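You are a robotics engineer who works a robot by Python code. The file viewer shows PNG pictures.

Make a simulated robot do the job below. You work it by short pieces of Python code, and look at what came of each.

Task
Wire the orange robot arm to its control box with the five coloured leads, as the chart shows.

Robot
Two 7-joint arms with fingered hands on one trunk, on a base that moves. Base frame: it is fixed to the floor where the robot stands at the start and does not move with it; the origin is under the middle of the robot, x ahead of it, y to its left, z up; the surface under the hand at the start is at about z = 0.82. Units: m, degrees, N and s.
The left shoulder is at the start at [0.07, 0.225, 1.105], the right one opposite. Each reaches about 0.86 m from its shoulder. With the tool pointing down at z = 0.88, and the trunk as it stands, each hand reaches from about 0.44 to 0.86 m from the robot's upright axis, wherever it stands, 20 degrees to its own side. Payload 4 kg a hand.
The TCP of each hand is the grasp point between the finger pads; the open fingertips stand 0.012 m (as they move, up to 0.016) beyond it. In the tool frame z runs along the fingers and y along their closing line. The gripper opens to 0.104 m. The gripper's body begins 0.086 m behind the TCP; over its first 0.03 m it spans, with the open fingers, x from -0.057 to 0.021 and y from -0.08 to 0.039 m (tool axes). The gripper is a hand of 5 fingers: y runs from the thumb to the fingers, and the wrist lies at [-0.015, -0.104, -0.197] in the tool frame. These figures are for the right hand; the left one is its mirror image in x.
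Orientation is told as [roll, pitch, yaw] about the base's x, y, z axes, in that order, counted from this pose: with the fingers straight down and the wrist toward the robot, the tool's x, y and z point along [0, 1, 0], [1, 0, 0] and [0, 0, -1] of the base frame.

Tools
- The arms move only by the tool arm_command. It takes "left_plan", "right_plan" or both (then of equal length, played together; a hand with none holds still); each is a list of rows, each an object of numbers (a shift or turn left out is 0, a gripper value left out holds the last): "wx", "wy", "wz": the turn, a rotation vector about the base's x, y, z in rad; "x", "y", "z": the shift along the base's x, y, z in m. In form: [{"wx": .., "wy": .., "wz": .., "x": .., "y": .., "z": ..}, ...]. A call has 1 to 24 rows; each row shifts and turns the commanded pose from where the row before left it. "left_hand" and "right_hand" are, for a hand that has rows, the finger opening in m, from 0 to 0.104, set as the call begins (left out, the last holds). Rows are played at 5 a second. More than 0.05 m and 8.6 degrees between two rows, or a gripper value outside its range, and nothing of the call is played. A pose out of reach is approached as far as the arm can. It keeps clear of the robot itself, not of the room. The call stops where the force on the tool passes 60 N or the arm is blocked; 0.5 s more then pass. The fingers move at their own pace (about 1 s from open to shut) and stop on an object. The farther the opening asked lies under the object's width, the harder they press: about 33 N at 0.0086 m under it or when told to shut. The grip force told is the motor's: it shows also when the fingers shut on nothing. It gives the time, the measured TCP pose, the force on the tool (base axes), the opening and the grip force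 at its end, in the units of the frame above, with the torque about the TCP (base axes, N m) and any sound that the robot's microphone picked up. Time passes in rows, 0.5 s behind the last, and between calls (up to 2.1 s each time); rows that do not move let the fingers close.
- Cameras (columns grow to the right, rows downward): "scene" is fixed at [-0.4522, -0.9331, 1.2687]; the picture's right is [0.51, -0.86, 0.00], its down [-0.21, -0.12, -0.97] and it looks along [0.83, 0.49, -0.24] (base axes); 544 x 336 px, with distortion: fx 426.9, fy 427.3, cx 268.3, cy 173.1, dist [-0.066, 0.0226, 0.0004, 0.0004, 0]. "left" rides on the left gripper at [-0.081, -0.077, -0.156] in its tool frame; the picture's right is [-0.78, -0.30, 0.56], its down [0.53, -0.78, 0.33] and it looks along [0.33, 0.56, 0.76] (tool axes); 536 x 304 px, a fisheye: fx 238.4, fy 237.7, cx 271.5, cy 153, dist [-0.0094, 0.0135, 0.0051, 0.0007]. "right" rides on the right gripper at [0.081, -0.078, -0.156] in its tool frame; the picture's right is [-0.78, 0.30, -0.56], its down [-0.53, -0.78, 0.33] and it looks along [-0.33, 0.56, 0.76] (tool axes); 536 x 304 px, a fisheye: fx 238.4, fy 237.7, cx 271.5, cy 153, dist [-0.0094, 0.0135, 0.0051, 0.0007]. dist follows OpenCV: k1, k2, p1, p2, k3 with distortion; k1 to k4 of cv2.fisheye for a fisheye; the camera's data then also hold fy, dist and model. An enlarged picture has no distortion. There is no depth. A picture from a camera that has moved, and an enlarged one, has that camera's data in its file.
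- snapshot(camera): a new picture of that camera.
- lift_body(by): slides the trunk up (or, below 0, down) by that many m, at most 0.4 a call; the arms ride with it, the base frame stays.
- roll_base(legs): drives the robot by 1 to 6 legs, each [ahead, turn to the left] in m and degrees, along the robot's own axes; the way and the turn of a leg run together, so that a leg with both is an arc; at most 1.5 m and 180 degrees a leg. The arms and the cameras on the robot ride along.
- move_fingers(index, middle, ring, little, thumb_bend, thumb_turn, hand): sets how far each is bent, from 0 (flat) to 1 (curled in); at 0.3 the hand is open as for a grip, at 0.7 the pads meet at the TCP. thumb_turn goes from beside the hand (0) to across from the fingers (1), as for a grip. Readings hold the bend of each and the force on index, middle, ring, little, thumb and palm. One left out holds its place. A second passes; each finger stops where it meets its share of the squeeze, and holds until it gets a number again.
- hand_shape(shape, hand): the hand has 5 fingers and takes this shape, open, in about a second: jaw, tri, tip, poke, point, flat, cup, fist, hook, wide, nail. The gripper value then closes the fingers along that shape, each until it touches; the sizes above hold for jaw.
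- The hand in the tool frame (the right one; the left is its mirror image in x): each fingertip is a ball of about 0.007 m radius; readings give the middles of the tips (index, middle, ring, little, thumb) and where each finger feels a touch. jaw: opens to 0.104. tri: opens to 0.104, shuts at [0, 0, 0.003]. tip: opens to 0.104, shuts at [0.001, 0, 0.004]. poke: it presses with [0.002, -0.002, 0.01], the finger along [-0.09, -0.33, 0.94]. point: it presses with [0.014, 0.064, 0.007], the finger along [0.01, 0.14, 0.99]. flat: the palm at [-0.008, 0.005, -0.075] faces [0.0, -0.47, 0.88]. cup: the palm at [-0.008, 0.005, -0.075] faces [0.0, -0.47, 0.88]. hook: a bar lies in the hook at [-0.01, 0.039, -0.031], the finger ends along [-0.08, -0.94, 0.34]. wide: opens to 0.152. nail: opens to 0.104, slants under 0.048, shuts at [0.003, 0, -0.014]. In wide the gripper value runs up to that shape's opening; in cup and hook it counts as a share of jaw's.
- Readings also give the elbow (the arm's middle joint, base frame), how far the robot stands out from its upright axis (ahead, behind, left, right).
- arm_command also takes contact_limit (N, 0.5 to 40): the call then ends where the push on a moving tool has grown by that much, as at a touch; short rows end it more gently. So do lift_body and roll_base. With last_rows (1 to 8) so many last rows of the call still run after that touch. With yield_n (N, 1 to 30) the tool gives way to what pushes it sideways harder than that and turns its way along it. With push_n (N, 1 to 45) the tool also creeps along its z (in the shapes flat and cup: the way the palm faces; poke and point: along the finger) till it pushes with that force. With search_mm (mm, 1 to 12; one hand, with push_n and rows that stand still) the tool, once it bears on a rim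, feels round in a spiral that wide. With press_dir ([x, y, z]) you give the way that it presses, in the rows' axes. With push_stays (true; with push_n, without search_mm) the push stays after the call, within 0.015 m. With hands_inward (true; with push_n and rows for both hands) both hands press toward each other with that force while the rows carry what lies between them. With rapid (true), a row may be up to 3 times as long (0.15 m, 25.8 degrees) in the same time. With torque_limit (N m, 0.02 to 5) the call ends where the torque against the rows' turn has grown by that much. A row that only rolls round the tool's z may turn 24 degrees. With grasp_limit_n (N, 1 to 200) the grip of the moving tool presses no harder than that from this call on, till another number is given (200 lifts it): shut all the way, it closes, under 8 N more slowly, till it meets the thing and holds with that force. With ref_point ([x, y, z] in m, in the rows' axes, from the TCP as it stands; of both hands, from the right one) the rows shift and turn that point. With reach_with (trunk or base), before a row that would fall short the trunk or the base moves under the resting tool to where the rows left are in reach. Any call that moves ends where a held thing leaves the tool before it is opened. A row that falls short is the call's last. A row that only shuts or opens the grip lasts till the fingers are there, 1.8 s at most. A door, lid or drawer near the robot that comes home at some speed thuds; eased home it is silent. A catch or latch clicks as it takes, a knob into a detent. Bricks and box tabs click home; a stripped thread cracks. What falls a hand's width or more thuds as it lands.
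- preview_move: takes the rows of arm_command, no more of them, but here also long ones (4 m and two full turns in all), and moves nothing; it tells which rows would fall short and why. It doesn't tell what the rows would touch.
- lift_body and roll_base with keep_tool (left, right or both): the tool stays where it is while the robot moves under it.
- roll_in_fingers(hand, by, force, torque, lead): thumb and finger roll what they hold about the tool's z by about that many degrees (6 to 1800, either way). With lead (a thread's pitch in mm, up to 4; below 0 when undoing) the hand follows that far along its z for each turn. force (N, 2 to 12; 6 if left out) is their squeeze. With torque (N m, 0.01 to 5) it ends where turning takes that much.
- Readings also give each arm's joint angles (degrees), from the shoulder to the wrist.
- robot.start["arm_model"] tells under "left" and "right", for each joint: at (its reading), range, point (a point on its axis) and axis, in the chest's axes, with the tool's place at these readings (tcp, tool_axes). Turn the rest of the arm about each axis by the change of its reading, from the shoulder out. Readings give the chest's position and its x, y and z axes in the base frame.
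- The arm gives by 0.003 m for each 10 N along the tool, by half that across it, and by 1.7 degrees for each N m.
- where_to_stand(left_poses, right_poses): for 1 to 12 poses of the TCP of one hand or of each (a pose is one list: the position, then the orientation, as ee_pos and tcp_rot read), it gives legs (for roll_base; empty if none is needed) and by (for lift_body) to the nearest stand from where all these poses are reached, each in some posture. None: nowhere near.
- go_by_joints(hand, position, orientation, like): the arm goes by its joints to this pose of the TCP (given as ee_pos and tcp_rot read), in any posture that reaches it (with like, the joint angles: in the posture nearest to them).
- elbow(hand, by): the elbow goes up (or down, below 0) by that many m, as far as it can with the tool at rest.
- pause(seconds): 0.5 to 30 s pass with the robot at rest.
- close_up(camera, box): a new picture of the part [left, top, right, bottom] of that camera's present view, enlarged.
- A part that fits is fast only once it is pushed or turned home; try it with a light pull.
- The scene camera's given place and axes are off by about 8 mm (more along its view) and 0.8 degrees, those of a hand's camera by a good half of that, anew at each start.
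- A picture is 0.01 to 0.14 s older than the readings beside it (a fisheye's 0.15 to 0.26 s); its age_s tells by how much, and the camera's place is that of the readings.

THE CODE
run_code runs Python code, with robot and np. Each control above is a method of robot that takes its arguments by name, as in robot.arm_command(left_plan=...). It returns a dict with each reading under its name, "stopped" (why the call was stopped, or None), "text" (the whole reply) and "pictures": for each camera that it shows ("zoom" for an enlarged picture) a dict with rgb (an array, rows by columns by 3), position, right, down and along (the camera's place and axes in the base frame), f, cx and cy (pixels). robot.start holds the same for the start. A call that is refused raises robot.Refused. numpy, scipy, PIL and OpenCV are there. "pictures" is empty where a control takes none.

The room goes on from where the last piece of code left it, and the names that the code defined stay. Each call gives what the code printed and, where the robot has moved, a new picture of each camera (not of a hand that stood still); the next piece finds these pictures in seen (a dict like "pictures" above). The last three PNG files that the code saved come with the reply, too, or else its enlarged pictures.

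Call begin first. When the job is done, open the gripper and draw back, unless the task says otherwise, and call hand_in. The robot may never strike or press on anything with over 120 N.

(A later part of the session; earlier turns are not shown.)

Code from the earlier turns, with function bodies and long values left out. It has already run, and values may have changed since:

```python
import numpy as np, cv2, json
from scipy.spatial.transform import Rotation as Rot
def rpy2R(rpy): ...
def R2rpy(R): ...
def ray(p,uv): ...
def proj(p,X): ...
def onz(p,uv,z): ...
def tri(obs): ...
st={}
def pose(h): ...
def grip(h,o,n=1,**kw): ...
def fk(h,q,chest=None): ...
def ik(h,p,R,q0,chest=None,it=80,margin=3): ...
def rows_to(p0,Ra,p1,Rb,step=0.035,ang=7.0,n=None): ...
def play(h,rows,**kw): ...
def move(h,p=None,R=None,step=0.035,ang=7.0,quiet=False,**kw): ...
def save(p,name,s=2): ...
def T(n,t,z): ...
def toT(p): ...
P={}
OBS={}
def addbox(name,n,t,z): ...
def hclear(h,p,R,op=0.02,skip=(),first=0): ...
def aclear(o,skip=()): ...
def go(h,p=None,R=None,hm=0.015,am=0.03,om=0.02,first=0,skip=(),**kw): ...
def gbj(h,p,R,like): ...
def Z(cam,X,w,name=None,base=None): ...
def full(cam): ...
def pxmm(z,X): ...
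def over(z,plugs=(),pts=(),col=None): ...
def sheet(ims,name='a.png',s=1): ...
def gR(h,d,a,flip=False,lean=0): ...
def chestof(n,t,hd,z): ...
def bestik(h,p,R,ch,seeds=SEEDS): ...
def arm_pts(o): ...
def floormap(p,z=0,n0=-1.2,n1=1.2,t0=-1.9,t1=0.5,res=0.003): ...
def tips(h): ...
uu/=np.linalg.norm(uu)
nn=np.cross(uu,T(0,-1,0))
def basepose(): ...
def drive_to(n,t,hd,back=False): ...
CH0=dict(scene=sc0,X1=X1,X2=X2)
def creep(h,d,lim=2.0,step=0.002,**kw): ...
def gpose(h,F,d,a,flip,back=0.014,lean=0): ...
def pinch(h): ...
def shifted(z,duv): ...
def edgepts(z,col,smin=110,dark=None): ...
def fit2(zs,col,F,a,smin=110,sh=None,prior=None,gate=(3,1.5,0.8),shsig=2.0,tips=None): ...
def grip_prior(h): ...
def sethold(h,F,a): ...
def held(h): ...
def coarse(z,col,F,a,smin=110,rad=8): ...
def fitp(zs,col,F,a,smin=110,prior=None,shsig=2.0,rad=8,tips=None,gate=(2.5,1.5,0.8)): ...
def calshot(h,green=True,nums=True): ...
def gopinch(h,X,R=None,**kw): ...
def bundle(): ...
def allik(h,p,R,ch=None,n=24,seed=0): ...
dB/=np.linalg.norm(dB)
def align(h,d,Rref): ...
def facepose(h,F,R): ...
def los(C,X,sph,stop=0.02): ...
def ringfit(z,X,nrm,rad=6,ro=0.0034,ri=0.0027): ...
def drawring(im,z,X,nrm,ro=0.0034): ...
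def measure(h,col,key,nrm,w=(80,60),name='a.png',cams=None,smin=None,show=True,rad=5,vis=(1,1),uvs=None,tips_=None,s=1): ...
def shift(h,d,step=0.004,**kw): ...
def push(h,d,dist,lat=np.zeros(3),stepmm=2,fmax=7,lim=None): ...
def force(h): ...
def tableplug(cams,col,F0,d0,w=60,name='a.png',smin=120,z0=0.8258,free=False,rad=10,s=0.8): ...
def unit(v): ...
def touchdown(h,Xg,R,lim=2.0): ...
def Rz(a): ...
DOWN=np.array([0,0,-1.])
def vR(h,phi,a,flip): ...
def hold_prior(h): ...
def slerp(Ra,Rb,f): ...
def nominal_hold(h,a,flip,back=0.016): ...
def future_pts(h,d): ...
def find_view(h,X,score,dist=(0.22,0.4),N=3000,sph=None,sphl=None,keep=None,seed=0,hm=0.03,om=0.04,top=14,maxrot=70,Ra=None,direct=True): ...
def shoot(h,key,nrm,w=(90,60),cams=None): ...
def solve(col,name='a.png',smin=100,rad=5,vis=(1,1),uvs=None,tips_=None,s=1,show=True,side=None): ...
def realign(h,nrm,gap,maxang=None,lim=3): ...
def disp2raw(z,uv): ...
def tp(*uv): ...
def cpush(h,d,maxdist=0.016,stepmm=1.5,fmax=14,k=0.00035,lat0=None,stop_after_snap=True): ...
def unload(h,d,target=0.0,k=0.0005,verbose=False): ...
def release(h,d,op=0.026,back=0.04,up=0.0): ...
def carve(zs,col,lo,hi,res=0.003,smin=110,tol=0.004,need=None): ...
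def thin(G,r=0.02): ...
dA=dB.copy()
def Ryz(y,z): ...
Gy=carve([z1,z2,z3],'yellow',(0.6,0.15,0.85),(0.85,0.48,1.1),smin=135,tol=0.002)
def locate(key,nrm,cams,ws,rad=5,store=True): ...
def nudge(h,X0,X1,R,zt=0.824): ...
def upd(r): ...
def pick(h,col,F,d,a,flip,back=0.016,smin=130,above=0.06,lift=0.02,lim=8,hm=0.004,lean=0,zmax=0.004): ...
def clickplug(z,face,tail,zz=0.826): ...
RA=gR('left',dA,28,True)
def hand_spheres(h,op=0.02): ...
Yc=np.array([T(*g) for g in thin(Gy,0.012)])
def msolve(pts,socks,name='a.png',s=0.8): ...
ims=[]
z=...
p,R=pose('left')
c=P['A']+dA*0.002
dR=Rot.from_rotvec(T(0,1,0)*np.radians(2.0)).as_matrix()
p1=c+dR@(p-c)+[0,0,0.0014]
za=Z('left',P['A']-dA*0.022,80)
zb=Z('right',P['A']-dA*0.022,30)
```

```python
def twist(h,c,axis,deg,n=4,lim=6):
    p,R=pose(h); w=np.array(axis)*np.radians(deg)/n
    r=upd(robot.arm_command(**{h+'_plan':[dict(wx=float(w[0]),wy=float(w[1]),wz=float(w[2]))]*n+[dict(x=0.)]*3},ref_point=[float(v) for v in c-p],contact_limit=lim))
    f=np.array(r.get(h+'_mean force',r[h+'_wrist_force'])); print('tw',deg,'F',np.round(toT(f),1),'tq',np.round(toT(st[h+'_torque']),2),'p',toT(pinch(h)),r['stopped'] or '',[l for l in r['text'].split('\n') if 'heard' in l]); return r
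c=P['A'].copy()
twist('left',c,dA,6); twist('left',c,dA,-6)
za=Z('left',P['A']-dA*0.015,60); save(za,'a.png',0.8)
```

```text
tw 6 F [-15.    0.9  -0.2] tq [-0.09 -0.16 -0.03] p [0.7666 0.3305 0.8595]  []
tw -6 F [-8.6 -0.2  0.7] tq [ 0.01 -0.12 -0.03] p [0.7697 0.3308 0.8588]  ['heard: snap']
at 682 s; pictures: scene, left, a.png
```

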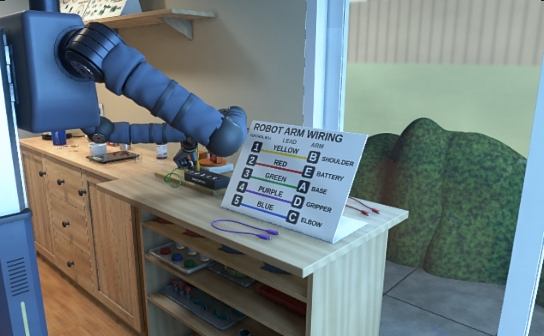

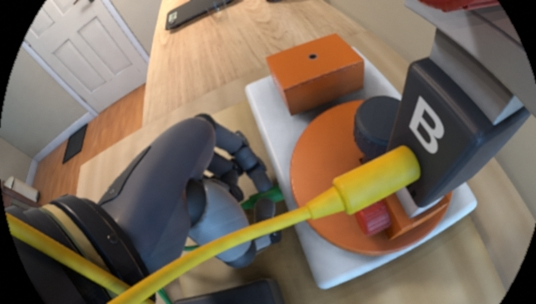

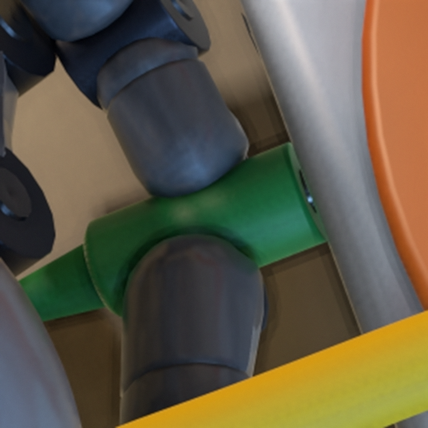

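```python
cpush('left',dA,0.008,stepmm=1.3,fmax=13.5)
za=Z('left',P['A']-dA*0.015,60); print(toT(st['left_torque']))
unload('left',dA,0); unload('left',dA,-2.0); unload('left',dA,0)
grip('left',0.024,n=3); print(tips('left'))
shift('left',-dA*0.01+np.array([0,0,0.016]),step=0.004,contact_limit=2.5)
zb=Z('left',P['A']-dA*0.015,60); sheet([za['rgb'],zb['rgb']],'a.png',0.8)
```

```text
0.3 mm  F 9.8 lat [-0.  -0.1  0.8] gf 24.0 [23.7, 0.1, 0.0, 0.0, 23.8, 0.1]  []
0.5 mm  F 12.7 lat [0.  0.  0.2] gf 23.7 [23.5, 0.0, 0.0, 0.1, 24.2, 0.0]  []
0.6 mm  F 13.2 lat [-0.  -0.2  1.2] gf 24.0 [24.1, 0.1, 0.0, 0.1, 24.8, 0.0]  []
0.8 mm  F 16.7 lat [-0.  -0.2  1.3] gf 23.8 [24.0, 0.0, 0.0, 0.1, 24.8, 0.0]  []
[-0.0108 -0.1865  0.    ]
  F [ 0.1 -0.4 -0.4] p [0.7699 0.3293 0.8456]
  F [2.3 0.7 0.6] p [0.7692 0.3294 0.8453]
  F [-0.7  1.  -1.1] p [0.7712 0.3299 0.8457]
op 0.0254 gf 0.1 idx [-0.0032  0.0191 -0.014 ] th [-0.0019 -0.0199 -0.0154] ff [0.0, 0.0, 0.0, 0.0, 0.0, 0.1]
at 706 s; pictures: scene, left, a.png
```

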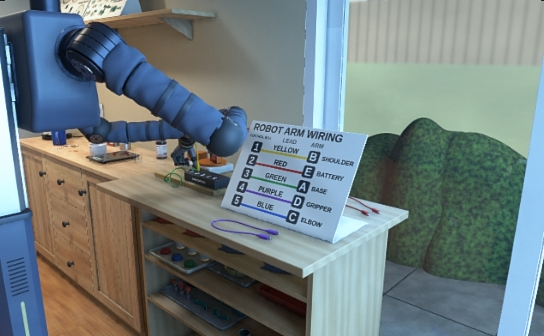

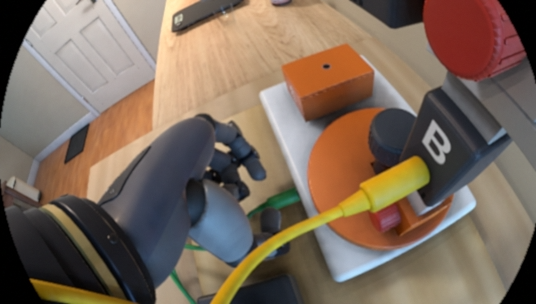

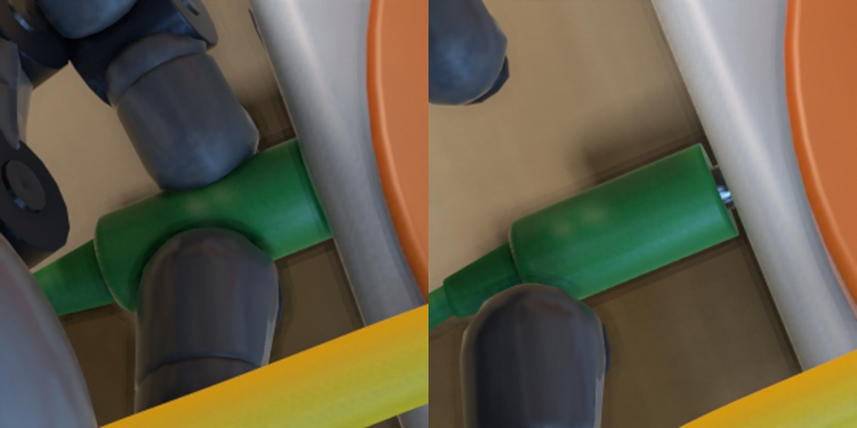

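```python
g0=Z('left',P['A']-dA*0.003,24)
shift('left',dA*0.007-np.array([0,0,0.0175]),step=0.004,contact_limit=2.5)
grip('left',0.0,n=4,grasp_limit_n=20); print(tips('left'))
cpush('left',dA,0.016,stepmm=2,fmax=14.5)
unload('left',dA,1.5); grip('left',0.024,n=3)
shift('left',-dA*0.009+np.array([0,0,0.017]),step=0.004,contact_limit=2.5); upd(robot.pause(seconds=0.5))
g1=Z('left',P['A']-dA*0.003,24); print(toT(g0['position']),toT(g1['position'])); sheet([g0['rgb'],g1['rgb']],'a.png',0.7)
```

```text
op 0.0036 gf 9.1 idx [-0.0038  0.0076 -0.013 ] th [-0.0031 -0.0135 -0.0146] ff [7.9, 0.0, 0.0, 0.0, 8.8, 0.0]
0.8 mm  F 2.3 lat [-0.  -0.1 -0. ] gf 17.7 [15.4, 0.0, 0.0, 0.0, 13.5, 0.0]  []
4.1 mm  F 4.6 lat [0.  0.4 0. ] gf 20.3 [19.0, 0.0, 0.1, 0.0, 19.1, 0.1]  []
4.4 mm  F 9.9 lat [-0.  -0.1  0.4] gf 20.0 [19.4, 0.0, 0.0, 0.0, 18.8, 0.0]  []
3.8 mm  F 13.6 lat [-0.  -0.1  1. ] gf 20.0 [19.9, 0.0, 0.0, 0.1, 19.9, 0.0]  []
4.5 mm  F 15.1 lat [0.  0.1 1. ] gf 20.0 [19.8, 0.0, 0.0, 0.1, 20.5, 0.0]  []
  F [-1.8  0.1  0. ] p [0.7683 0.3298 0.8444]
[0.7825 0.2532 1.0388] [0.7824 0.2533 1.0393]
at 724 s; pictures: scene, a.png
```

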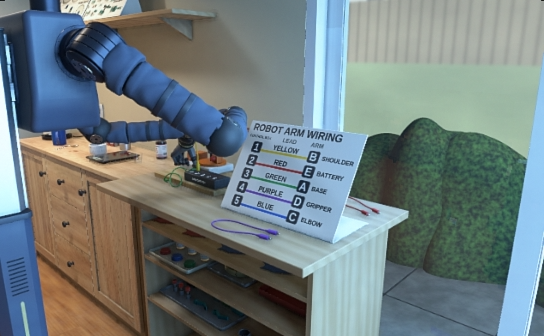

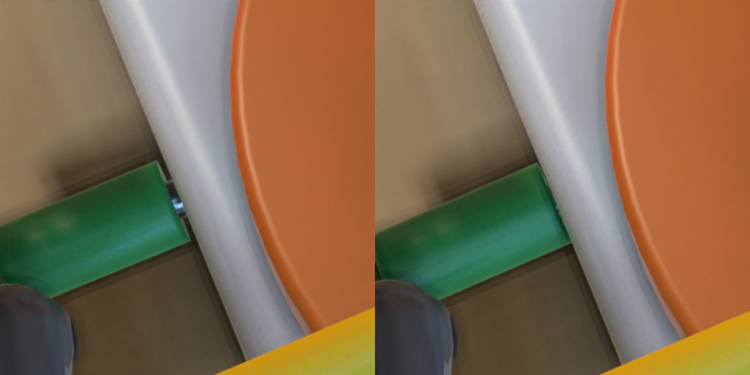

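```python
R=pose('left')[1]
gopinch('left',T(0.735,0.335,0.88),RA,step=0.01,hm=0.002,contact_limit=2.5)
gopinch('left',T(0.73,0.45,0.885),RA,step=0.012,hm=0.004,contact_limit=2.5)
upd(robot.pause(seconds=0.5))
zb=Z('right',T(0.72,0.32,0.95),150); save(zb,'a.png',1)
```

```text
left at [0.7928 0.1694 0.8661] [-27.6   0.   76.9] err 0.0018 0.4 F [1.0, -0.8, -0.2] q [32.7, 13.6, -47.8, 81.1, -12.7, -100.7, 134.6]
left at [0.8119 0.2849 0.8713] [-27.8   0.   76.9] err 0.0006 0.2 F [-0.1, 0.8, -0.8] q [28.3, 28.4, -41.5, 88.8, -6.2, -94.1, 130.5]
at 731 s; pictures: scene, left, a.png
```

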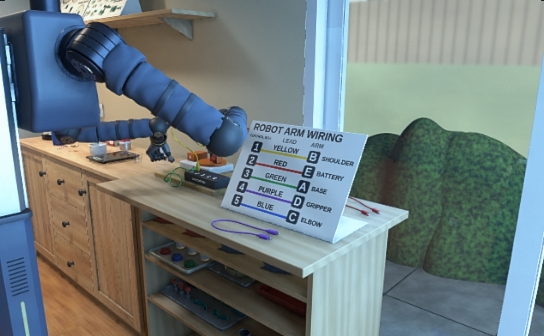

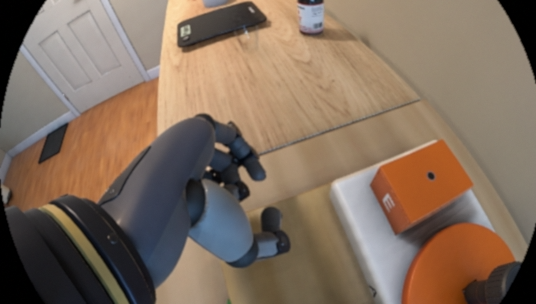

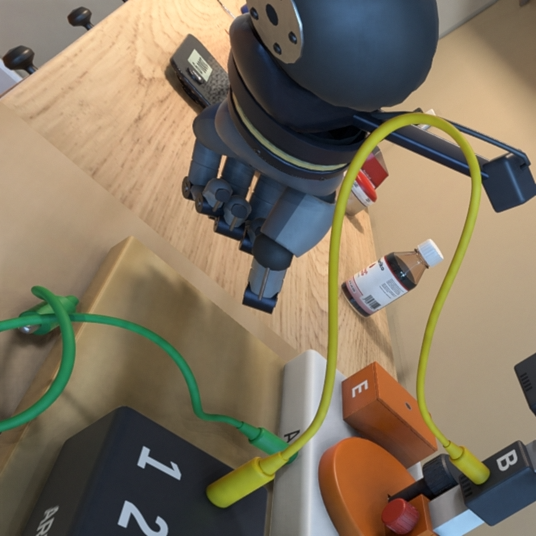

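```python
gopinch('left',T(0.66,0.5,1.0),gR('left',T(0.3,-1,0),20,True))
upd(robot.pause(seconds=0.3))
Yc=np.array([T(*g) for g in thin(Gy,0.012)])
v=find_view('left',P['B']-dB*0.004,lambda v:-abs(v@dB-0.03)*4-abs(v[2]+0.2)*0.5,keep=Yc,N=12000,maxrot=90,top=25,dist=(0.28,0.45),hm=0.025,om=0.03)
z=Z('scene',P['s1']+[0,0,0.012],20); save(over(z,[(P['s1']+[0,0,0.0003],DOWN)])[60:280,160:400],'a.png',2)
```

```text
left at [0.7507 0.3475 0.9861] [-20.4  -0.4   4.6] err 0.0004 0.6 F [-0.2, -0.3, 0.1] q [24.1, 76.1, -38.4, 112.4, 51.3, -45.1, 64.6]
Traceback (most recent call last):
  File "code105", line 3, in <module>
    upd(robot.pause(seconds=0.3))
        ~~~~~~~~~~~^^^^^^^^^^^^^
Refused: 0.3 is not a number from 0.5 to 30
at 734 s; pictures: scene, left
```

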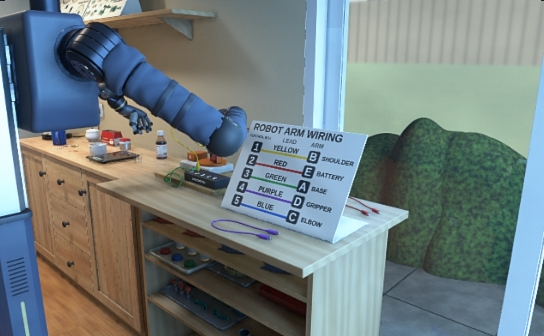

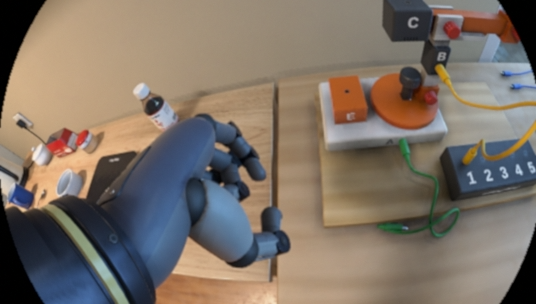

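```python
upd(robot.pause(seconds=0.5))
zg=Z('left',T(0.66,0.35,0.83),110)
z=Z('scene',P['s1']+[0,0,0.012],20); sheet([zg['rgb'],cv2.resize(over(z,[(P['s1']+[0,0,0.0003],DOWN)])[60:280,160:380],(536,536),interpolation=cv2.INTER_CUBIC)])
Yc=np.array([T(*g) for g in thin(Gy,0.012)])
v=find_view('left',P['B']-dB*0.004,lambda v:-abs(v@dB-0.03)*4-abs(v[2]+0.2)*0.5,keep=Yc,N=12000,maxrot=100,top=25,dist=(0.28,0.45),hm=0.025,om=0.03)
```

```text
view -0.90 cam [0.8073 0.5515 1.0557] tcp [0.6974 0.4105 0.9863] [-118.   66.  -61.] dir [ 0.0702 -0.9355 -0.3464]
at 734 s; pictures: scene, a.png
```

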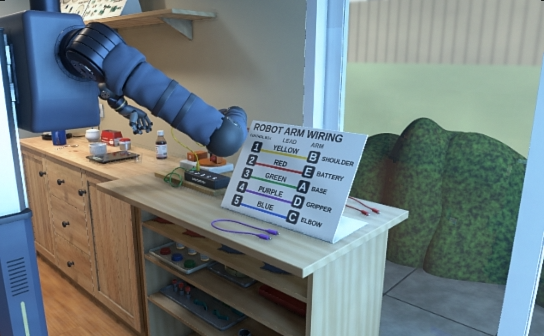

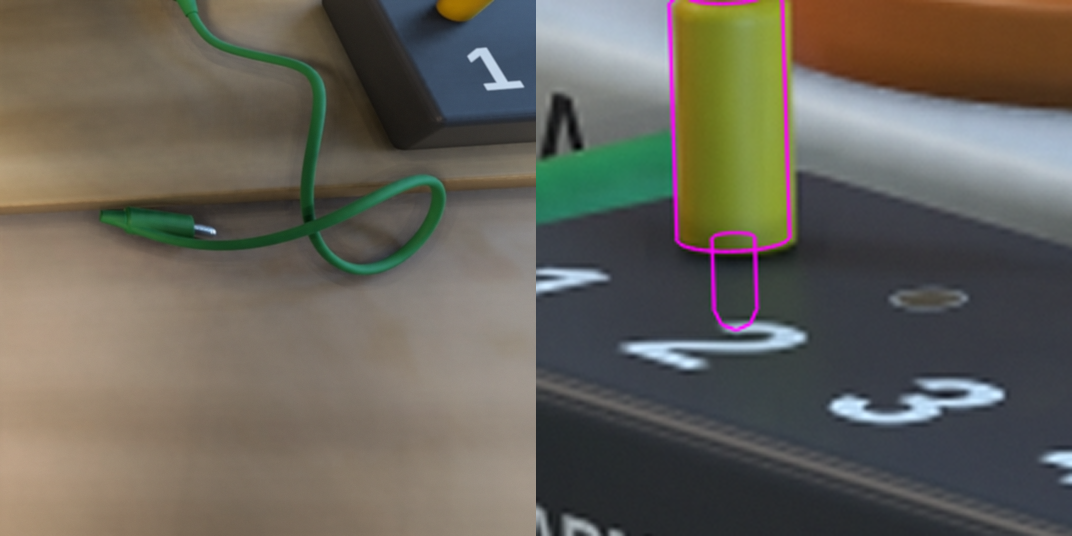

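```python
go('left',v[0],v[1],contact_limit=5); upd(robot.pause(seconds=0.5))
z=Z('left',P['B']-dB*0.004,36); save(over(z,pts=[P['B']]),'a.png',0.8)
```

```text
left at [0.7691 0.2538 0.9846] [-119.3   65.5  -62.3] err 0.0018 0.6 F [-0.8, 0.8, -0.3] q [53.6, 32.3, -39.9, 25.7, 112.9, -104.7, 42.4]
at 739 s; pictures: scene, left, a.png
```

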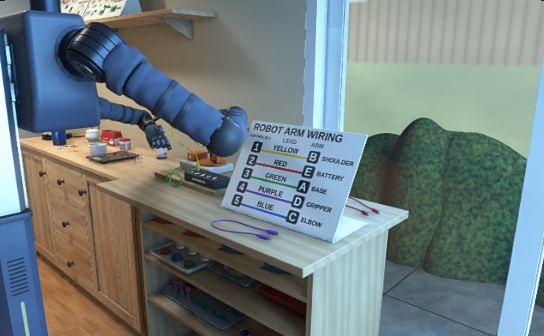

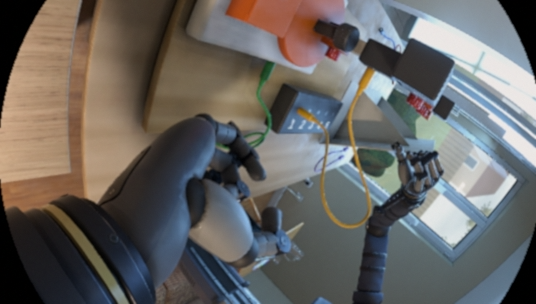

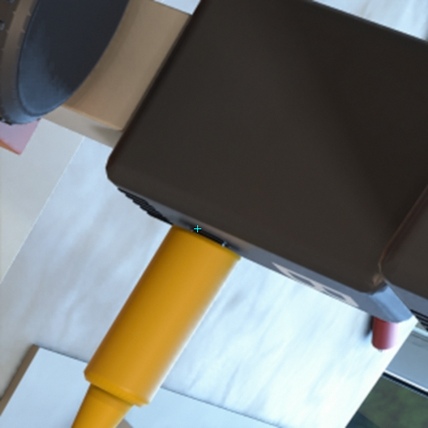

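```python
go('left',T(0.6,0.5,1.08),rpy2R([-10,0,-30]))
go('right',T(0.60,0.02,1.1),rpy2R([-10,-20,30]),hm=0.01); go('right',T(0.55,-0.15,1.2),rpy2R([0,-10,0]))
upd(robot.pause(seconds=0.5)); pr=full('right'); ps=full('scene'); save(pr,'a.png',2); save(ps,'b.png',2)
sv={k:OBS.pop(k) for k in('chart','chartbase')}
for (n_,t_,hd) in [(0.14,0.144,-50),(0.16,0.10,-45),(0.16,0.10,-60),(0.16,0.10,-75)]:
  for zc_ in (1.15,1.29):
    ch=chestof(n_,t_,hd,zc_); out=[]
    for nm,X,d,a_,fl in [('red',T(0.878,-0.395,0.826),T(0,-1,0),30,True),('blue0',T(0.917,-0.015,0.826),T(0,1,0),0,False),('blue25',T(0.917,-0.015,0.826),T(0,1,0),25,False)]:
        p,R=gpose('left',X,d,a_,fl); o=allik('left',p,R,ch,n=8); out.append((nm,hclear('left',p,R,skip=('table',))[:2],(round(o[0][0]),o[0][1],o[0][2][:2]) if o else None))
    print(n_,t_,hd,zc_); [print('    ',o) for o in out]
OBS.update(sv)
```

```text
left at [0.6912 0.3615 1.0815] [ -9.8  -0.3 -30.3] err 0.0018 0.5 F [0.4, 0.0, -0.1] q [26.7, 90.9, -30.5, 117.1, 92.4, -47.9, 10.4]
right at [ 0.5908 -0.1103  1.0983] [-10.2 -20.   30. ] err 0.0035 0.2 F [0.3, -0.6, 0.5] q [32.9, 51.7, -35.8, 140.1, 39.0, -67.1, 23.0]
NOT MOVED: right hand would fall short: row 1 (row 1: joint 4 at its end (1 is at the shoulder); short by 0.111 m and 17.0 degrees; another posture of the arm reaches the last pose; with reach_with the robot looks for a place from which the rows are in reach)
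0.14 0.144 -50 1.15
     ('red', (0.0995, 'wall'), None)
     ('blue0', (-0.004, 'toparm'), (7, array([ 40.,  43., -28.,  74.,  19., -79.,  58.]), (-0.0139, 'toparm')))
     ('blue25', (0.0605, 'wall'), (10, array([ 48.,  26., -20.,  58., -10., -91.,  39.]), (0.0381, 'toparm')))
0.14 0.144 -50 1.29
     ('red', (0.0995, 'wall'), None)
     ('blue0', (-0.004, 'toparm'), (8, array([ 36.,  33., -28.,  54.,  10., -59.,  61.]), (-0.0081, 'toparm')))
     ('blue25', (0.0605, 'wall'), (17, array([ 50.,  20., -29.,  28., -10., -68.,  52.]), (0.0494, 'toparm')))
0.16 0.1 -45 1.15
     ('red', (0.0995, 'wall'), None)
     ('blue0', (-0.004, 'toparm'), (6, array([ 38.,  43., -29.,  80.,  20., -81.,  58.]), (-0.0145, 'toparm')))
     ('blue25', (0.0605, 'wall'), (6, array([ 44.,  26., -23.,  67.,  -9., -95.,  38.]), (0.0345, 'box')))
0.16 0.1 -45 1.29
     ('red', (0.0995, 'wall'), None)
     ('blue0', (-0.004, 'toparm'), (8, array([ 32.,  33., -29.,  62.,  10., -61.,  61.]), (-0.0088, 'toparm')))
     ('blue25', (0.0605, 'wall'), (24, array([ 42.,  19., -23.,  43., -15., -73.,  48.]), (0.047, 'toparm')))
0.16 0.1 -60 1.15
     ('red', (0.0995, 'wall'), (35, array([ 53.,  26., -35.,  49.,  14., -54.,  85.]), (0.0906, 'box')))
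     ('blue0', (-0.004, 'toparm'), (3, array([ 10.,  67., -12.,  92.,  32., -76.,  71.]), (-0.0199, 'toparm')))
     ('blue25', (0.0605, 'wall'), (-2, array([ 68.,  68., -86.,  82.,  42., -86.,  74.]), (-0.0009, 'toparm')))
0.16 0.1 -60 1.29
     ('red', (0.0995, 'wall'), None)
     ('blue0', (-0.004, 'toparm'), (6, array([ 14.,  58., -30.,  75.,  24., -58.,  79.]), (-0.0168, 'toparm')))
     ('blue25', (0.0605, 'wall'), (21, array([ 22.,  35.,  -9.,  63.,  -8., -80.,  49.]), (0.0392, 'toparm')))
0.16 0.1 -75 1.15
     ('red', (0.0995, 'wall'), (34, array([ 36.,  51., -29.,  68.,  22., -57.,  95.]), (0.0765, 'box')))
     ('blue0', (-0.004, 'toparm'), (0, array([-30.,  52.,  41.,  98.,  27., -78.,  58.]), (-0.0133, 'toparm')))
     ('blue25', (0.0605, 'wall'), (7, array([-10.,  95., -23.,  91.,  51., -75.,  84.]), (0.0126, 'toparm')))
0.16 0.1 -75 1.29
     ('red', (0.0995, 'wall'), (35, array([ 36.,  39., -32.,  42.,  13., -36.,  98.]), (0.1187, 'table')))
     ('blue0', (-0.004, 'toparm'), (3, array([-17.,  40.,  29.,  81.,  13., -62.,  55.]), (-0.0057, 'toparm')))
     ('blue25', (0.0605, 'wall'), (18, array([ -3.,  41.,  16.,  73.,  -3., -80.,  50.]), (0.0389, 'toparm')))
at 745 s; pictures: scene, right, left, a.png, b.png
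```

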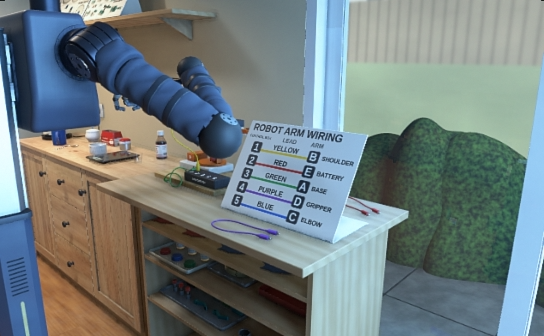

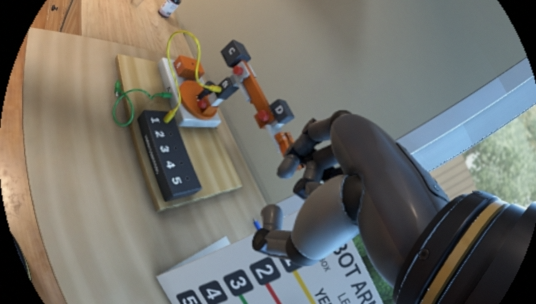

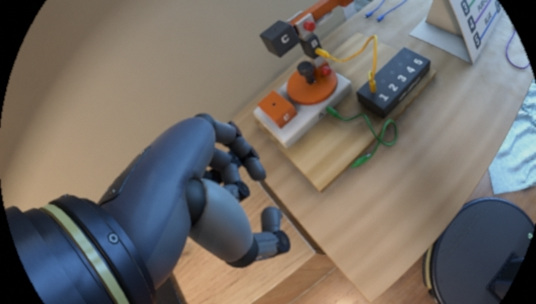

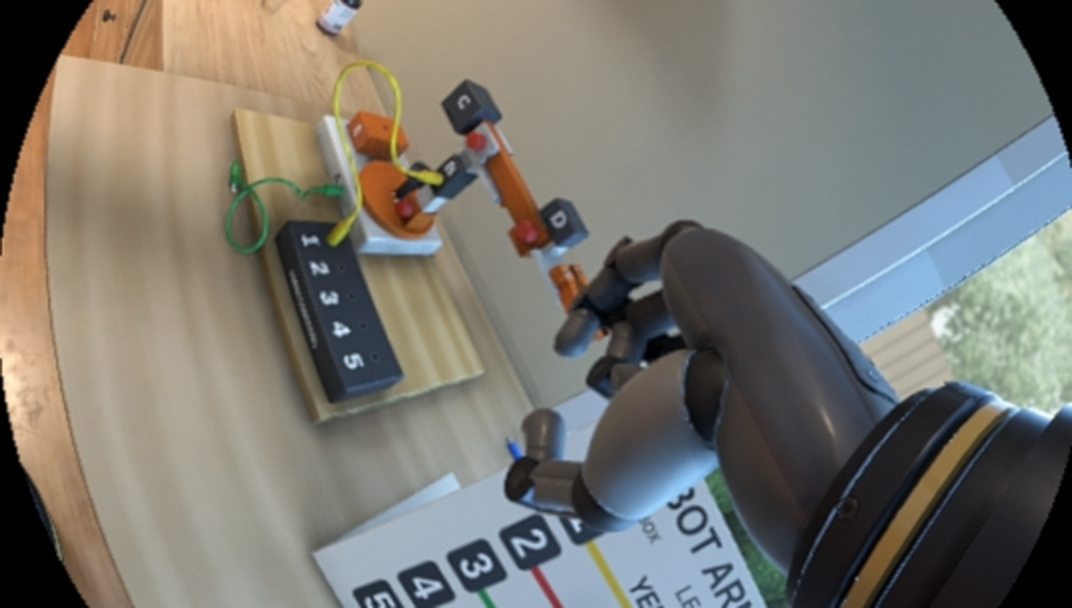

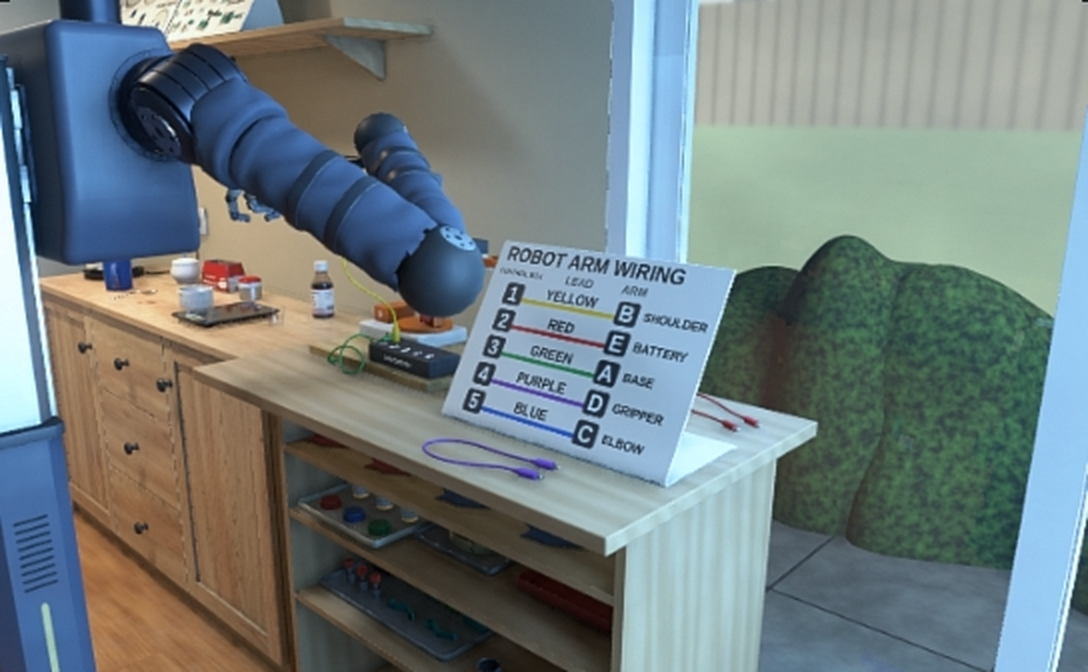

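```python
go('right',T(0.58,-0.2,1.12),rpy2R([0,-5,-10]))
go('right',T(0.35,-0.55,1.15),rpy2R([0,0,-75]))
pa=full('right')
go('right',T(0.22,-0.6,1.15),rpy2R([0,0,-115]))
pb=full('right'); save(pa,'a.png',1.5); save(pb,'b.png',1.5)
```

```text
right at [ 0.5241 -0.3165  1.1202] [-0.3 -5.  -9.8] err 0.0017 0.3 F [-0.1, -0.4, 0.0] q [14.8, 100.9, -15.5, 134.5, 64.8, -52.1, 52.0]
right at [ 0.2259 -0.6118  1.1517] [  0.4   0.3 -75.2] err 0.0017 0.5 F [-0.4, 0.2, -1.1] q [43.9, 140.0, -72.1, 110.7, 86.9, -38.1, 53.7]
right at [ 0.0879 -0.6313  1.1477] [   0.2   -0.3 -115.2] err 0.0028 0.4 F [-0.5, 0.1, 0.6] q [40.1, 145.0, -81.2, 106.3, 81.7, -47.3, 84.8]
at 752 s; pictures: scene, right, a.png, b.png
```

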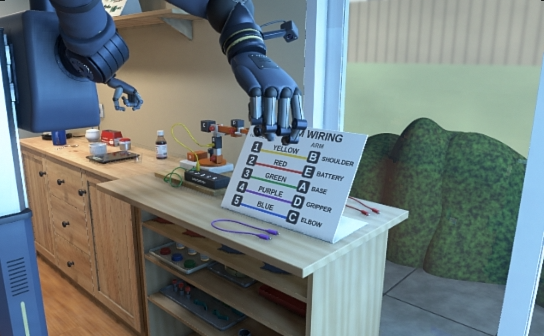

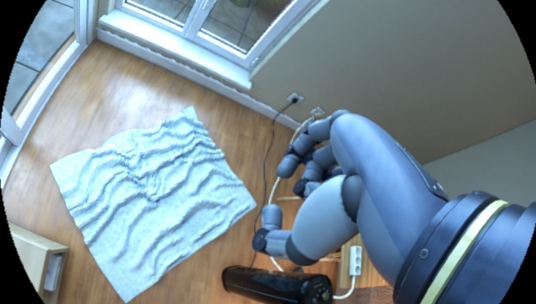

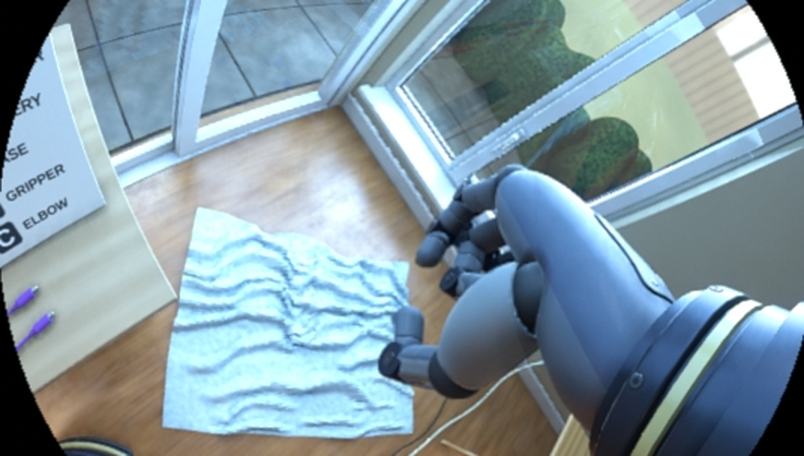

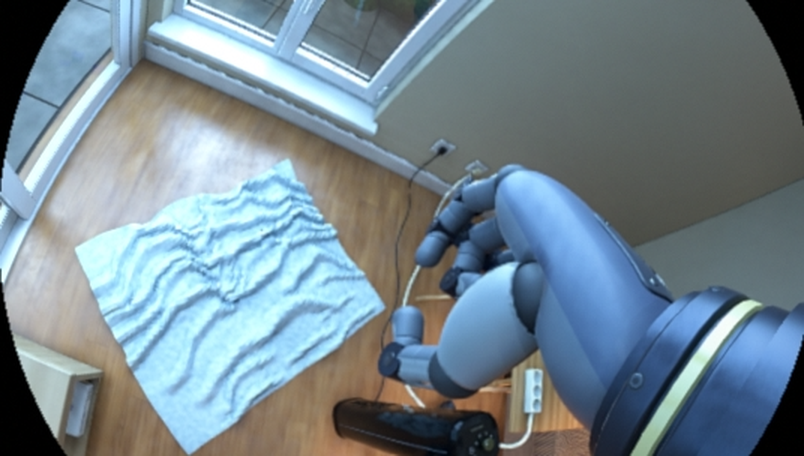

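```python
e0=onz(pb,(222.5,279),0); e1=onz(pb,(236,266),0); e2=onz(pb,(232,292),0); print(toT(e0),toT(e1),toT(e2))
o,d=ray(pb,(320,292)); print(toT(o))
for zt in (0.6,0.7,0.8,0.9,1.0): print(zt,toT(onz(pb,(320,292),zt)),toT(onz(pb,(303,283),zt)),toT(onz(pb,(333,290),zt)))
print('elbow',toT(st['right_elbow']))
```

```text
[-0.2462 -0.4505  0.    ] [-0.3189 -0.5404  0.    ] [-0.3172 -0.3792  0.    ]
[ 0.3191 -0.54    1.3034]
0.6 [-0.4084 -0.4666  0.6   ] [-0.3117 -0.503   0.6   ] [-0.4867 -0.4738  0.6   ]
0.7 [-0.305 -0.477  0.7  ] [-0.222  -0.5083  0.7   ] [-0.3722 -0.4832  0.7   ]
0.8 [-0.2015 -0.4875  0.8   ] [-0.1323 -0.5135  0.8   ] [-0.2576 -0.4926  0.8   ]
0.9 [-0.0981 -0.4979  0.9   ] [-0.0426 -0.5188  0.9   ] [-0.143 -0.502  0.9  ]
1.0 [ 0.0053 -0.5083  1.    ] [ 0.047 -0.524  1.   ] [-0.0285 -0.5114  1.    ]
elbow [ 0.0489 -0.2844  1.4889]
at 752 s; pictures: none, as the robot has not moved
```

```python
addbox('tower',(-0.43,-0.23),(-0.57,-0.37),(0,0.72))
go('right',T(0.40,-0.5,1.18),rpy2R([0,0,-60]))
upd(robot.hand_shape(shape='jaw',hand='right')); grip('right',0.06,grasp_limit_n=200)
Rc_=np.array([np.cross(nn,-uu),nn,-uu]).T; print(R2rpy(Rc_))
XE=T(0.763,-0.222,1.083)
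print(allik('right',XE-uu*0.035,Rc_,n=12)[:2])
pj=T(0.56,-0.3,1.25); Rj=rpy2R([0,10,-12]); o=allik('right',pj,Rj); print(o[:2])
go('right',T(0.5,-0.42,1.22),rpy2R([0,10,-30]))
gbj('right',pj,Rj,o[0][1])
go('right',XE+uu*0.05,Rc_,hm=0.02); upd(robot.pause(seconds=0.5)); pr=full('right'); ps=full('scene'); save(pr,'a.png',2)
print(proj(pr,XE),proj(ps,T(0.757,-0.019,1.083)),proj(ps,T(0.766,-0.43,1.083)))
```

```text
right at [ 0.2884 -0.5741  1.1816] [ -0.6  -0.1 -59.7] err 0.0036 0.7 F [0.2, 0.3, -0.3] q [51.4, 136.7, -63.4, 114.7, 89.7, -46.8, 41.1]
[  0.      29.7212 -12.2   ]
[(28.01838967889328, array([ 90.,  47., -92.,  63.,  89., -81.,  17.]), (0.1383, 'chart', 16)), (23.7946125999269, array([ 82.,  46., -77.,  63.,  80., -86.,  16.]), (0.1369, 'chart', 16))]
[(18.294770247897116, array([ 14., 100.,  10., 109.,  99., -84.,  20.]), (0.412, 'chart', 16)), (14.114125603085682, array([ 16., 117.,  -6., 109., 112., -66.,  15.]), (0.4162, 'chart', 16))]
right at [ 0.4    -0.5171  1.2215] [ -0.2  10.1 -30. ] err 0.0018 0.2 F [-0.1, -0.1, -0.6] q [42.9, 118.7, -37.5, 104.6, 105.2, -67.2, 15.4]
gbj None [0.4844, -0.4116, 1.2518] [-0.1, 9.7, -12.2] [15.4, 100.4, 9.0, 109.2, 98.5, -83.9, 20.5]
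NOT MOVED: right hand would fall short: row 1 (row 1: joint 1, 2 at its end (1 is at the shoulder); short by 0.009 m and 1.0 degrees; another posture of the arm reaches the last pose; with reach_with the robot looks for a place from which the rows are in reach)
[233.7882  70.7937] [253.0094 120.9234] [363.5946 135.5735]
at 761 s; pictures: scene, right, a.png
```

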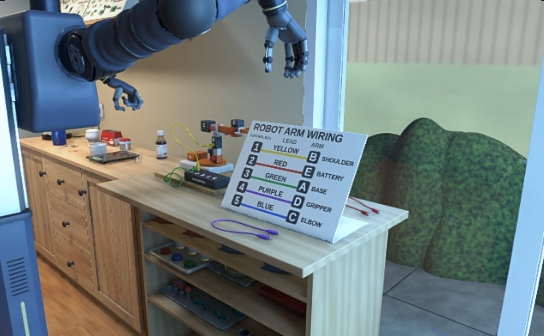

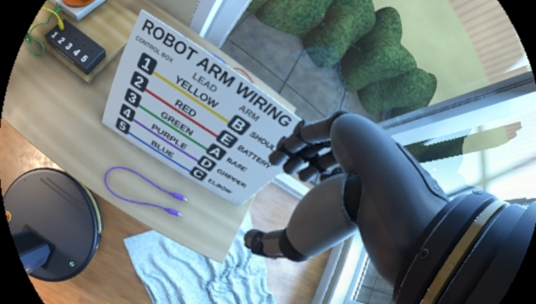

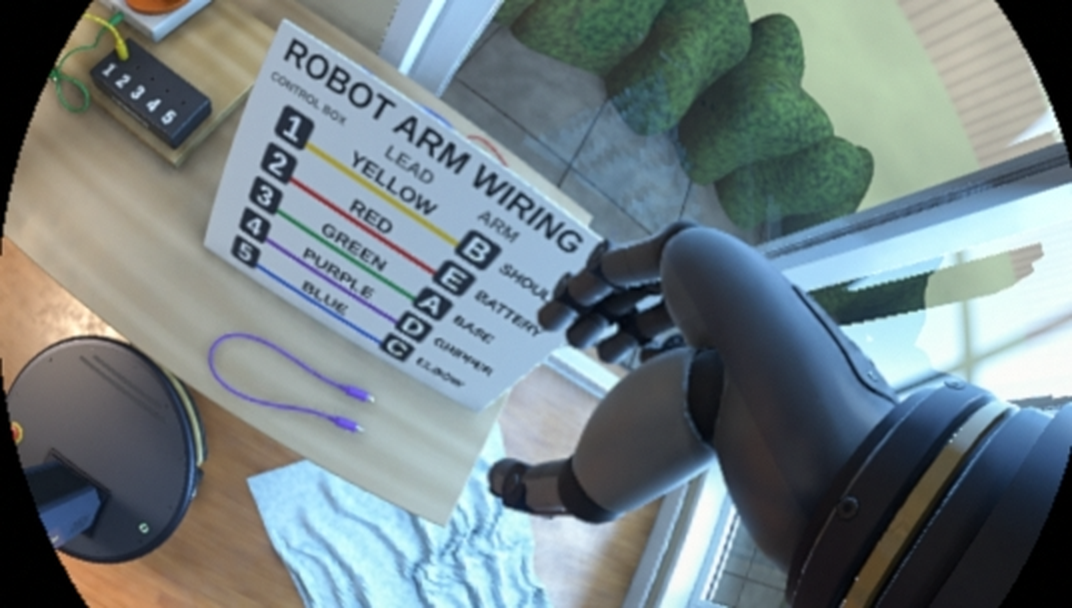

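```python
TL,e=tri([(pr,(141.3,9.3)),(ps,(253,120.5))]); BL=onz(pr,(102.3,122.3),0.821); BR=onz(pr,(238.3,205.3),0.821); print(toT(TL),e,toT(BL),toT(BR),np.linalg.norm(BL-BR))
wv=unit(BR-BL); uu=TL-BL; uu=uu-wv*(uu@wv); Hc=np.linalg.norm(uu); uu/=Hc; nn=np.cross(uu,wv); print(Hc,toT(uu),toT(nn))
XE=(BL+BR)/2+uu*Hc+nn*0.002; print(toT(XE)); CH0.update(BL=BL,BR=BR)
Rc_=np.array([np.cross(nn,-uu),nn,-uu]).T
pj=T(0.68,-0.24,1.22); Rj=rpy2R([0,15,-12]); q,e=ik('right',pj,Rj,[85,47,-80,70,85,-81,17]); print(q,e)
q0=np.array(st['right_joint angles']); print([aclear(fk('right',q0+(q-q0)*f)[2]) for f in (0.25,0.5,0.75,1)])
gbj('right',pj,Rj,q)
go('right',XE+uu*0.04,Rc_,hm=0.015); upd(robot.pause(seconds=0.5))
z=Z('right',XE,150); z2=Z('scene',XE,60); sheet([over(z,pts=[XE,pose('right')[0]]),over(z2,pts=[XE,pose('right')[0]])])
```

```text
[ 0.7583 -0.0168  1.0842] [array([ 0.5, -0.1]), array([-0.2, -0. ])] [ 0.609  -0.0193  0.821 ] [ 0.6205 -0.435   0.821 ] 0.41583806795437805
0.3025971484468292 [0.493  0.0137 0.8699] [ 0.8696  0.0241 -0.4932]
[ 0.7657 -0.223   1.0832]
[ 98.4182  64.5324 -75.046   90.4953  84.3107 -92.6564  24.8782] 0.00016114940589535227
[(0.3773, 'chart', 16), (0.3326, 'chart', 16), (0.3071, 'chart', 16), (0.3188, 'chart', 15)]
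gbj None [0.6137, -0.3774, 1.2199] [0.1, 15.1, -12.2] [96.8, 64.1, -72.1, 90.7, 83.4, -94.2, 25.3]
right at [ 0.7201 -0.3819  1.1179] [ -0.2  29.4 -10.3] err 0.0016 0.5 F [0.3, 0.4, -0.1] q [90.4, 36.9, -77.1, 46.3, 80.0, -92.1, 6.5]
at 767 s; pictures: scene, right, a.png
```

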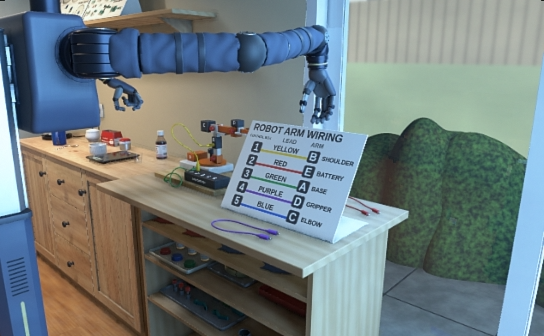

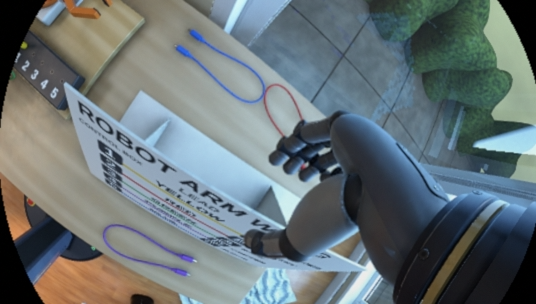

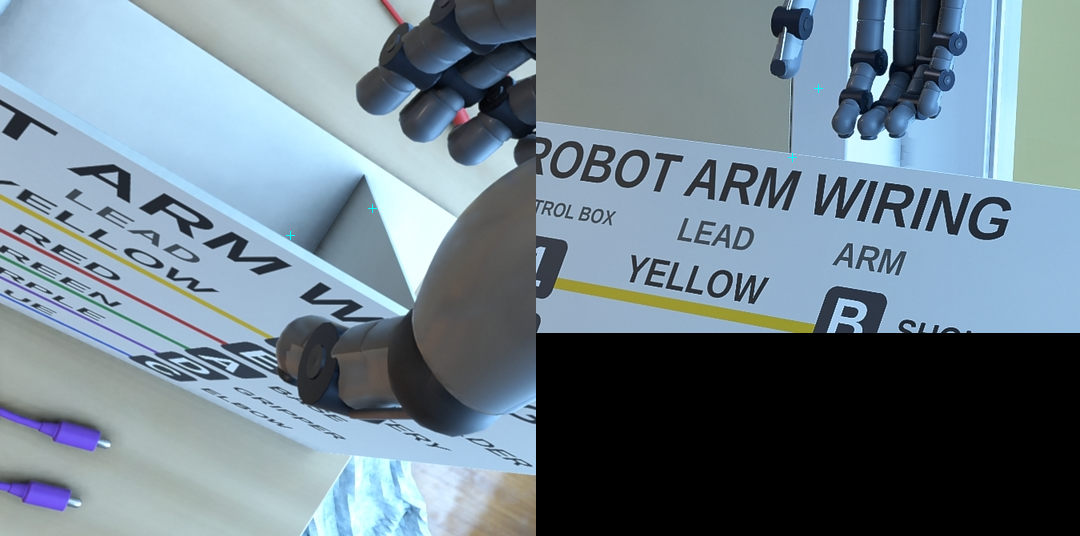

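```python
move('right',XE-uu*0.035-nn*0.001,Rc_,step=0.01,contact_limit=3)
for o_ in (0.04,0.025,0.015): grip('right',o_,n=2,grasp_limit_n=25)
grip('right',0.0,n=4); f=force('right'); print(toT(f),tips('right'),st['right_touch'])
CHG=pose('right'); CHB=basepose()
z2=Z('scene',XE-uu*0.1,130); save(z2,'a.png',1.3)
```

```text
right at [ 0.6826 -0.3762  1.0514] [  0.2  29.7 -10.6] err 0.0021 0.2 F [-0.7, -0.7, -1.0] q [84.1, 46.6, -81.0, 63.2, 82.6, -85.3, 14.8]
[-0.5534  0.1464 -0.07  ] op 0.0001 gf 24.8 idx [0.0041 0.0037 0.0037] th [ 0.0002 -0.0061  0.0029] ff [13.2, 4.5, 3.4, 3.3, 24.8, 0.0] [[0.0041, -0.0001, 0.0041], [-0.0106, -0.0009, 0.0028], [-0.0262, -0.0001, 0.0006], [-0.0437, -0.0007, -0.0113], [0.0, -0.0036, 0.0032]]
at 777 s; pictures: scene, right, a.png
```

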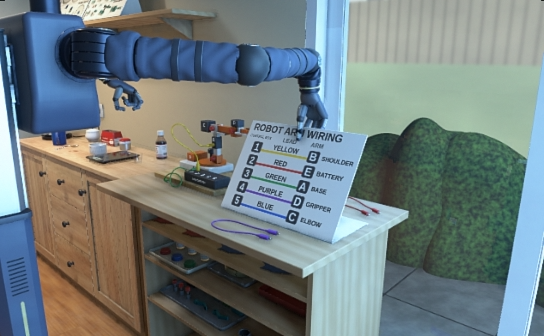

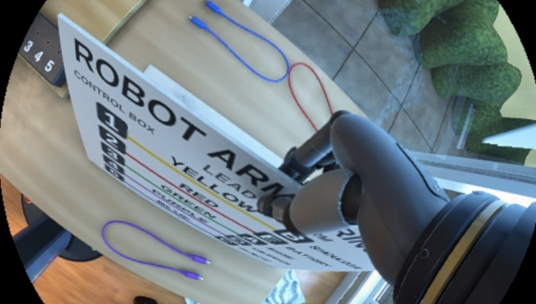

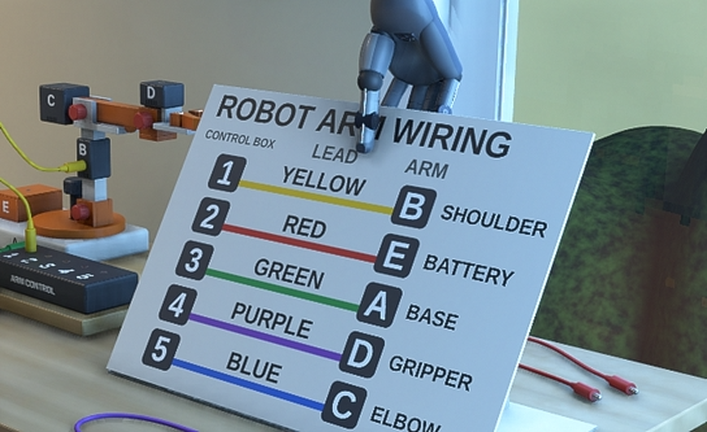

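```python
def rot_about(h,c,axis,deg,n,**kw):
    p,R=pose(h); w=unit(axis)*np.radians(deg)/n
    return play(h,[dict(wx=float(w[0]),wy=float(w[1]),wz=float(w[2]))]*n,ref_point=[float(v) for v in np.array(c)-p],**kw)
cB=(BL+BR)/2
shift('right',[0,0,0.002])
rot_about('right',cB,wv,14,10,contact_limit=8); print(toT(force('right')),toT(st['right_torque']),toT(pose('right')[0]),R2rpy(pose('right')[1]))
za=Z('scene',XE-uu*0.15,170)
shift('right',[0,0,0.025],step=0.004); upd(robot.pause(seconds=1)); print(toT(force('right')),toT(st['right_torque']),tips('right'))
zb=Z('scene',XE-uu*0.15,170); sheet([za['rgb'],zb['rgb']])
```

```text
[-0.1318  0.2784 -2.6   ] [ 0.0412 -0.0013  0.02  ] [ 0.688  -0.2259  1.0777] [  0.1  15.8 -10.8]
[-0.0927 -0.0917 -2.77  ] [-0.0077 -0.0119  0.02  ] op 0.0001 gf 25.3 idx [0.006  0.0062 0.0044] th [ 0.     -0.0059  0.0028] ff [18.0, 3.6, 1.4, 1.4, 23.4, 0.0]
at 784 s; pictures: scene, right, a.png
```

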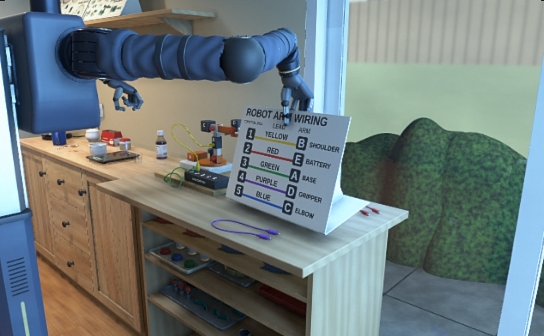

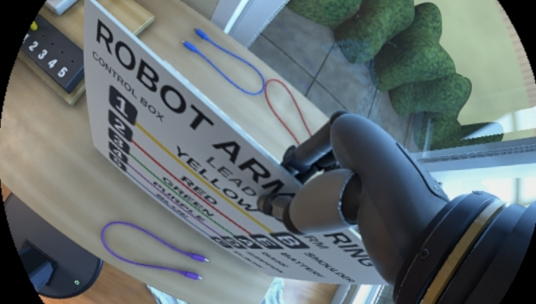

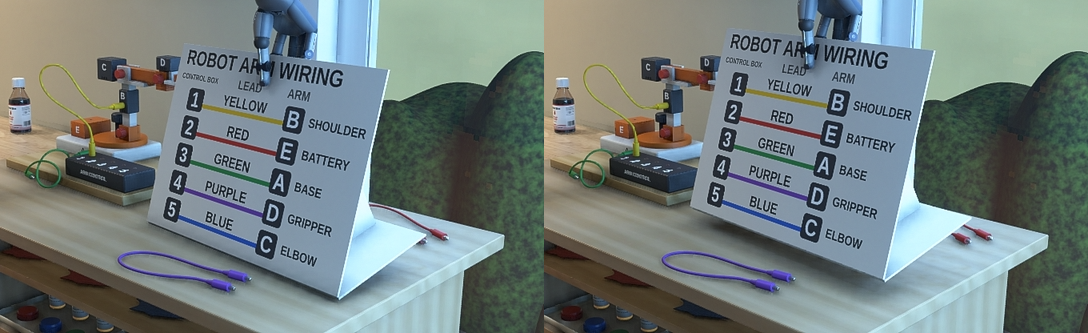

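```python
shift('right',[0,0,0.05],step=0.01)
go('left',T(0.58,0.5,1.16),rpy2R([0,-15,-20]))
o=allik('left',*pose('left')); print(o[:2],st['left_joint angles'])
CHOBS={k:OBS.pop(k) for k in('chart','chartbase')}
CHH=pose('right'); print(basepose())
r=upd(robot.roll_base(legs=[[0,-64],[0.047,0],[0,-8]],contact_limit=8)); print(r['stopped'],basepose(),st['stands out'])
print(toT(pose('right')[0]),toT(pose('left')[0]),tips('right'),toT(force('right')))
```

```text
left at [0.6715 0.3653 1.1604] [  0.2 -14.9 -19.9] err 0.0014 0.3 F [-0.5, -0.6, 0.1] q [44.2, 107.1, -42.5, 136.0, 67.6, -39.3, 43.3]
[(2.5704814879806115, array([ 11.,  46.,  26., 136.,  57., -97.,  13.]), (0.2502, 'table', 6)), (2.5469354287437325, array([ 13.,  43.,  26., 136.,  56., -99.,  11.]), (0.2361, 'table', 6))] [44.2, 107.1, -42.5, 136.0, 67.6, -39.3, 43.3]
(array([0.1388, 0.1439]), np.float64(0.09999999999999964))
None (array([0.1604, 0.1034]), np.float64(-71.8)) [0.612, 0.27, 0.619, 0.585]
[-0.019  -0.5335  1.1536] [ 0.6368 -0.2039  1.1605] op 0.0001 gf 25.0 idx [0.005  0.0051 0.0051] th [-0.0002 -0.0075  0.0035] ff [17.2, 2.1, 2.4, 1.1, 22.0, 0.0] [ 0.0563 -0.2129 -2.71  ]
at 799 s; pictures: scene, right, left
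```

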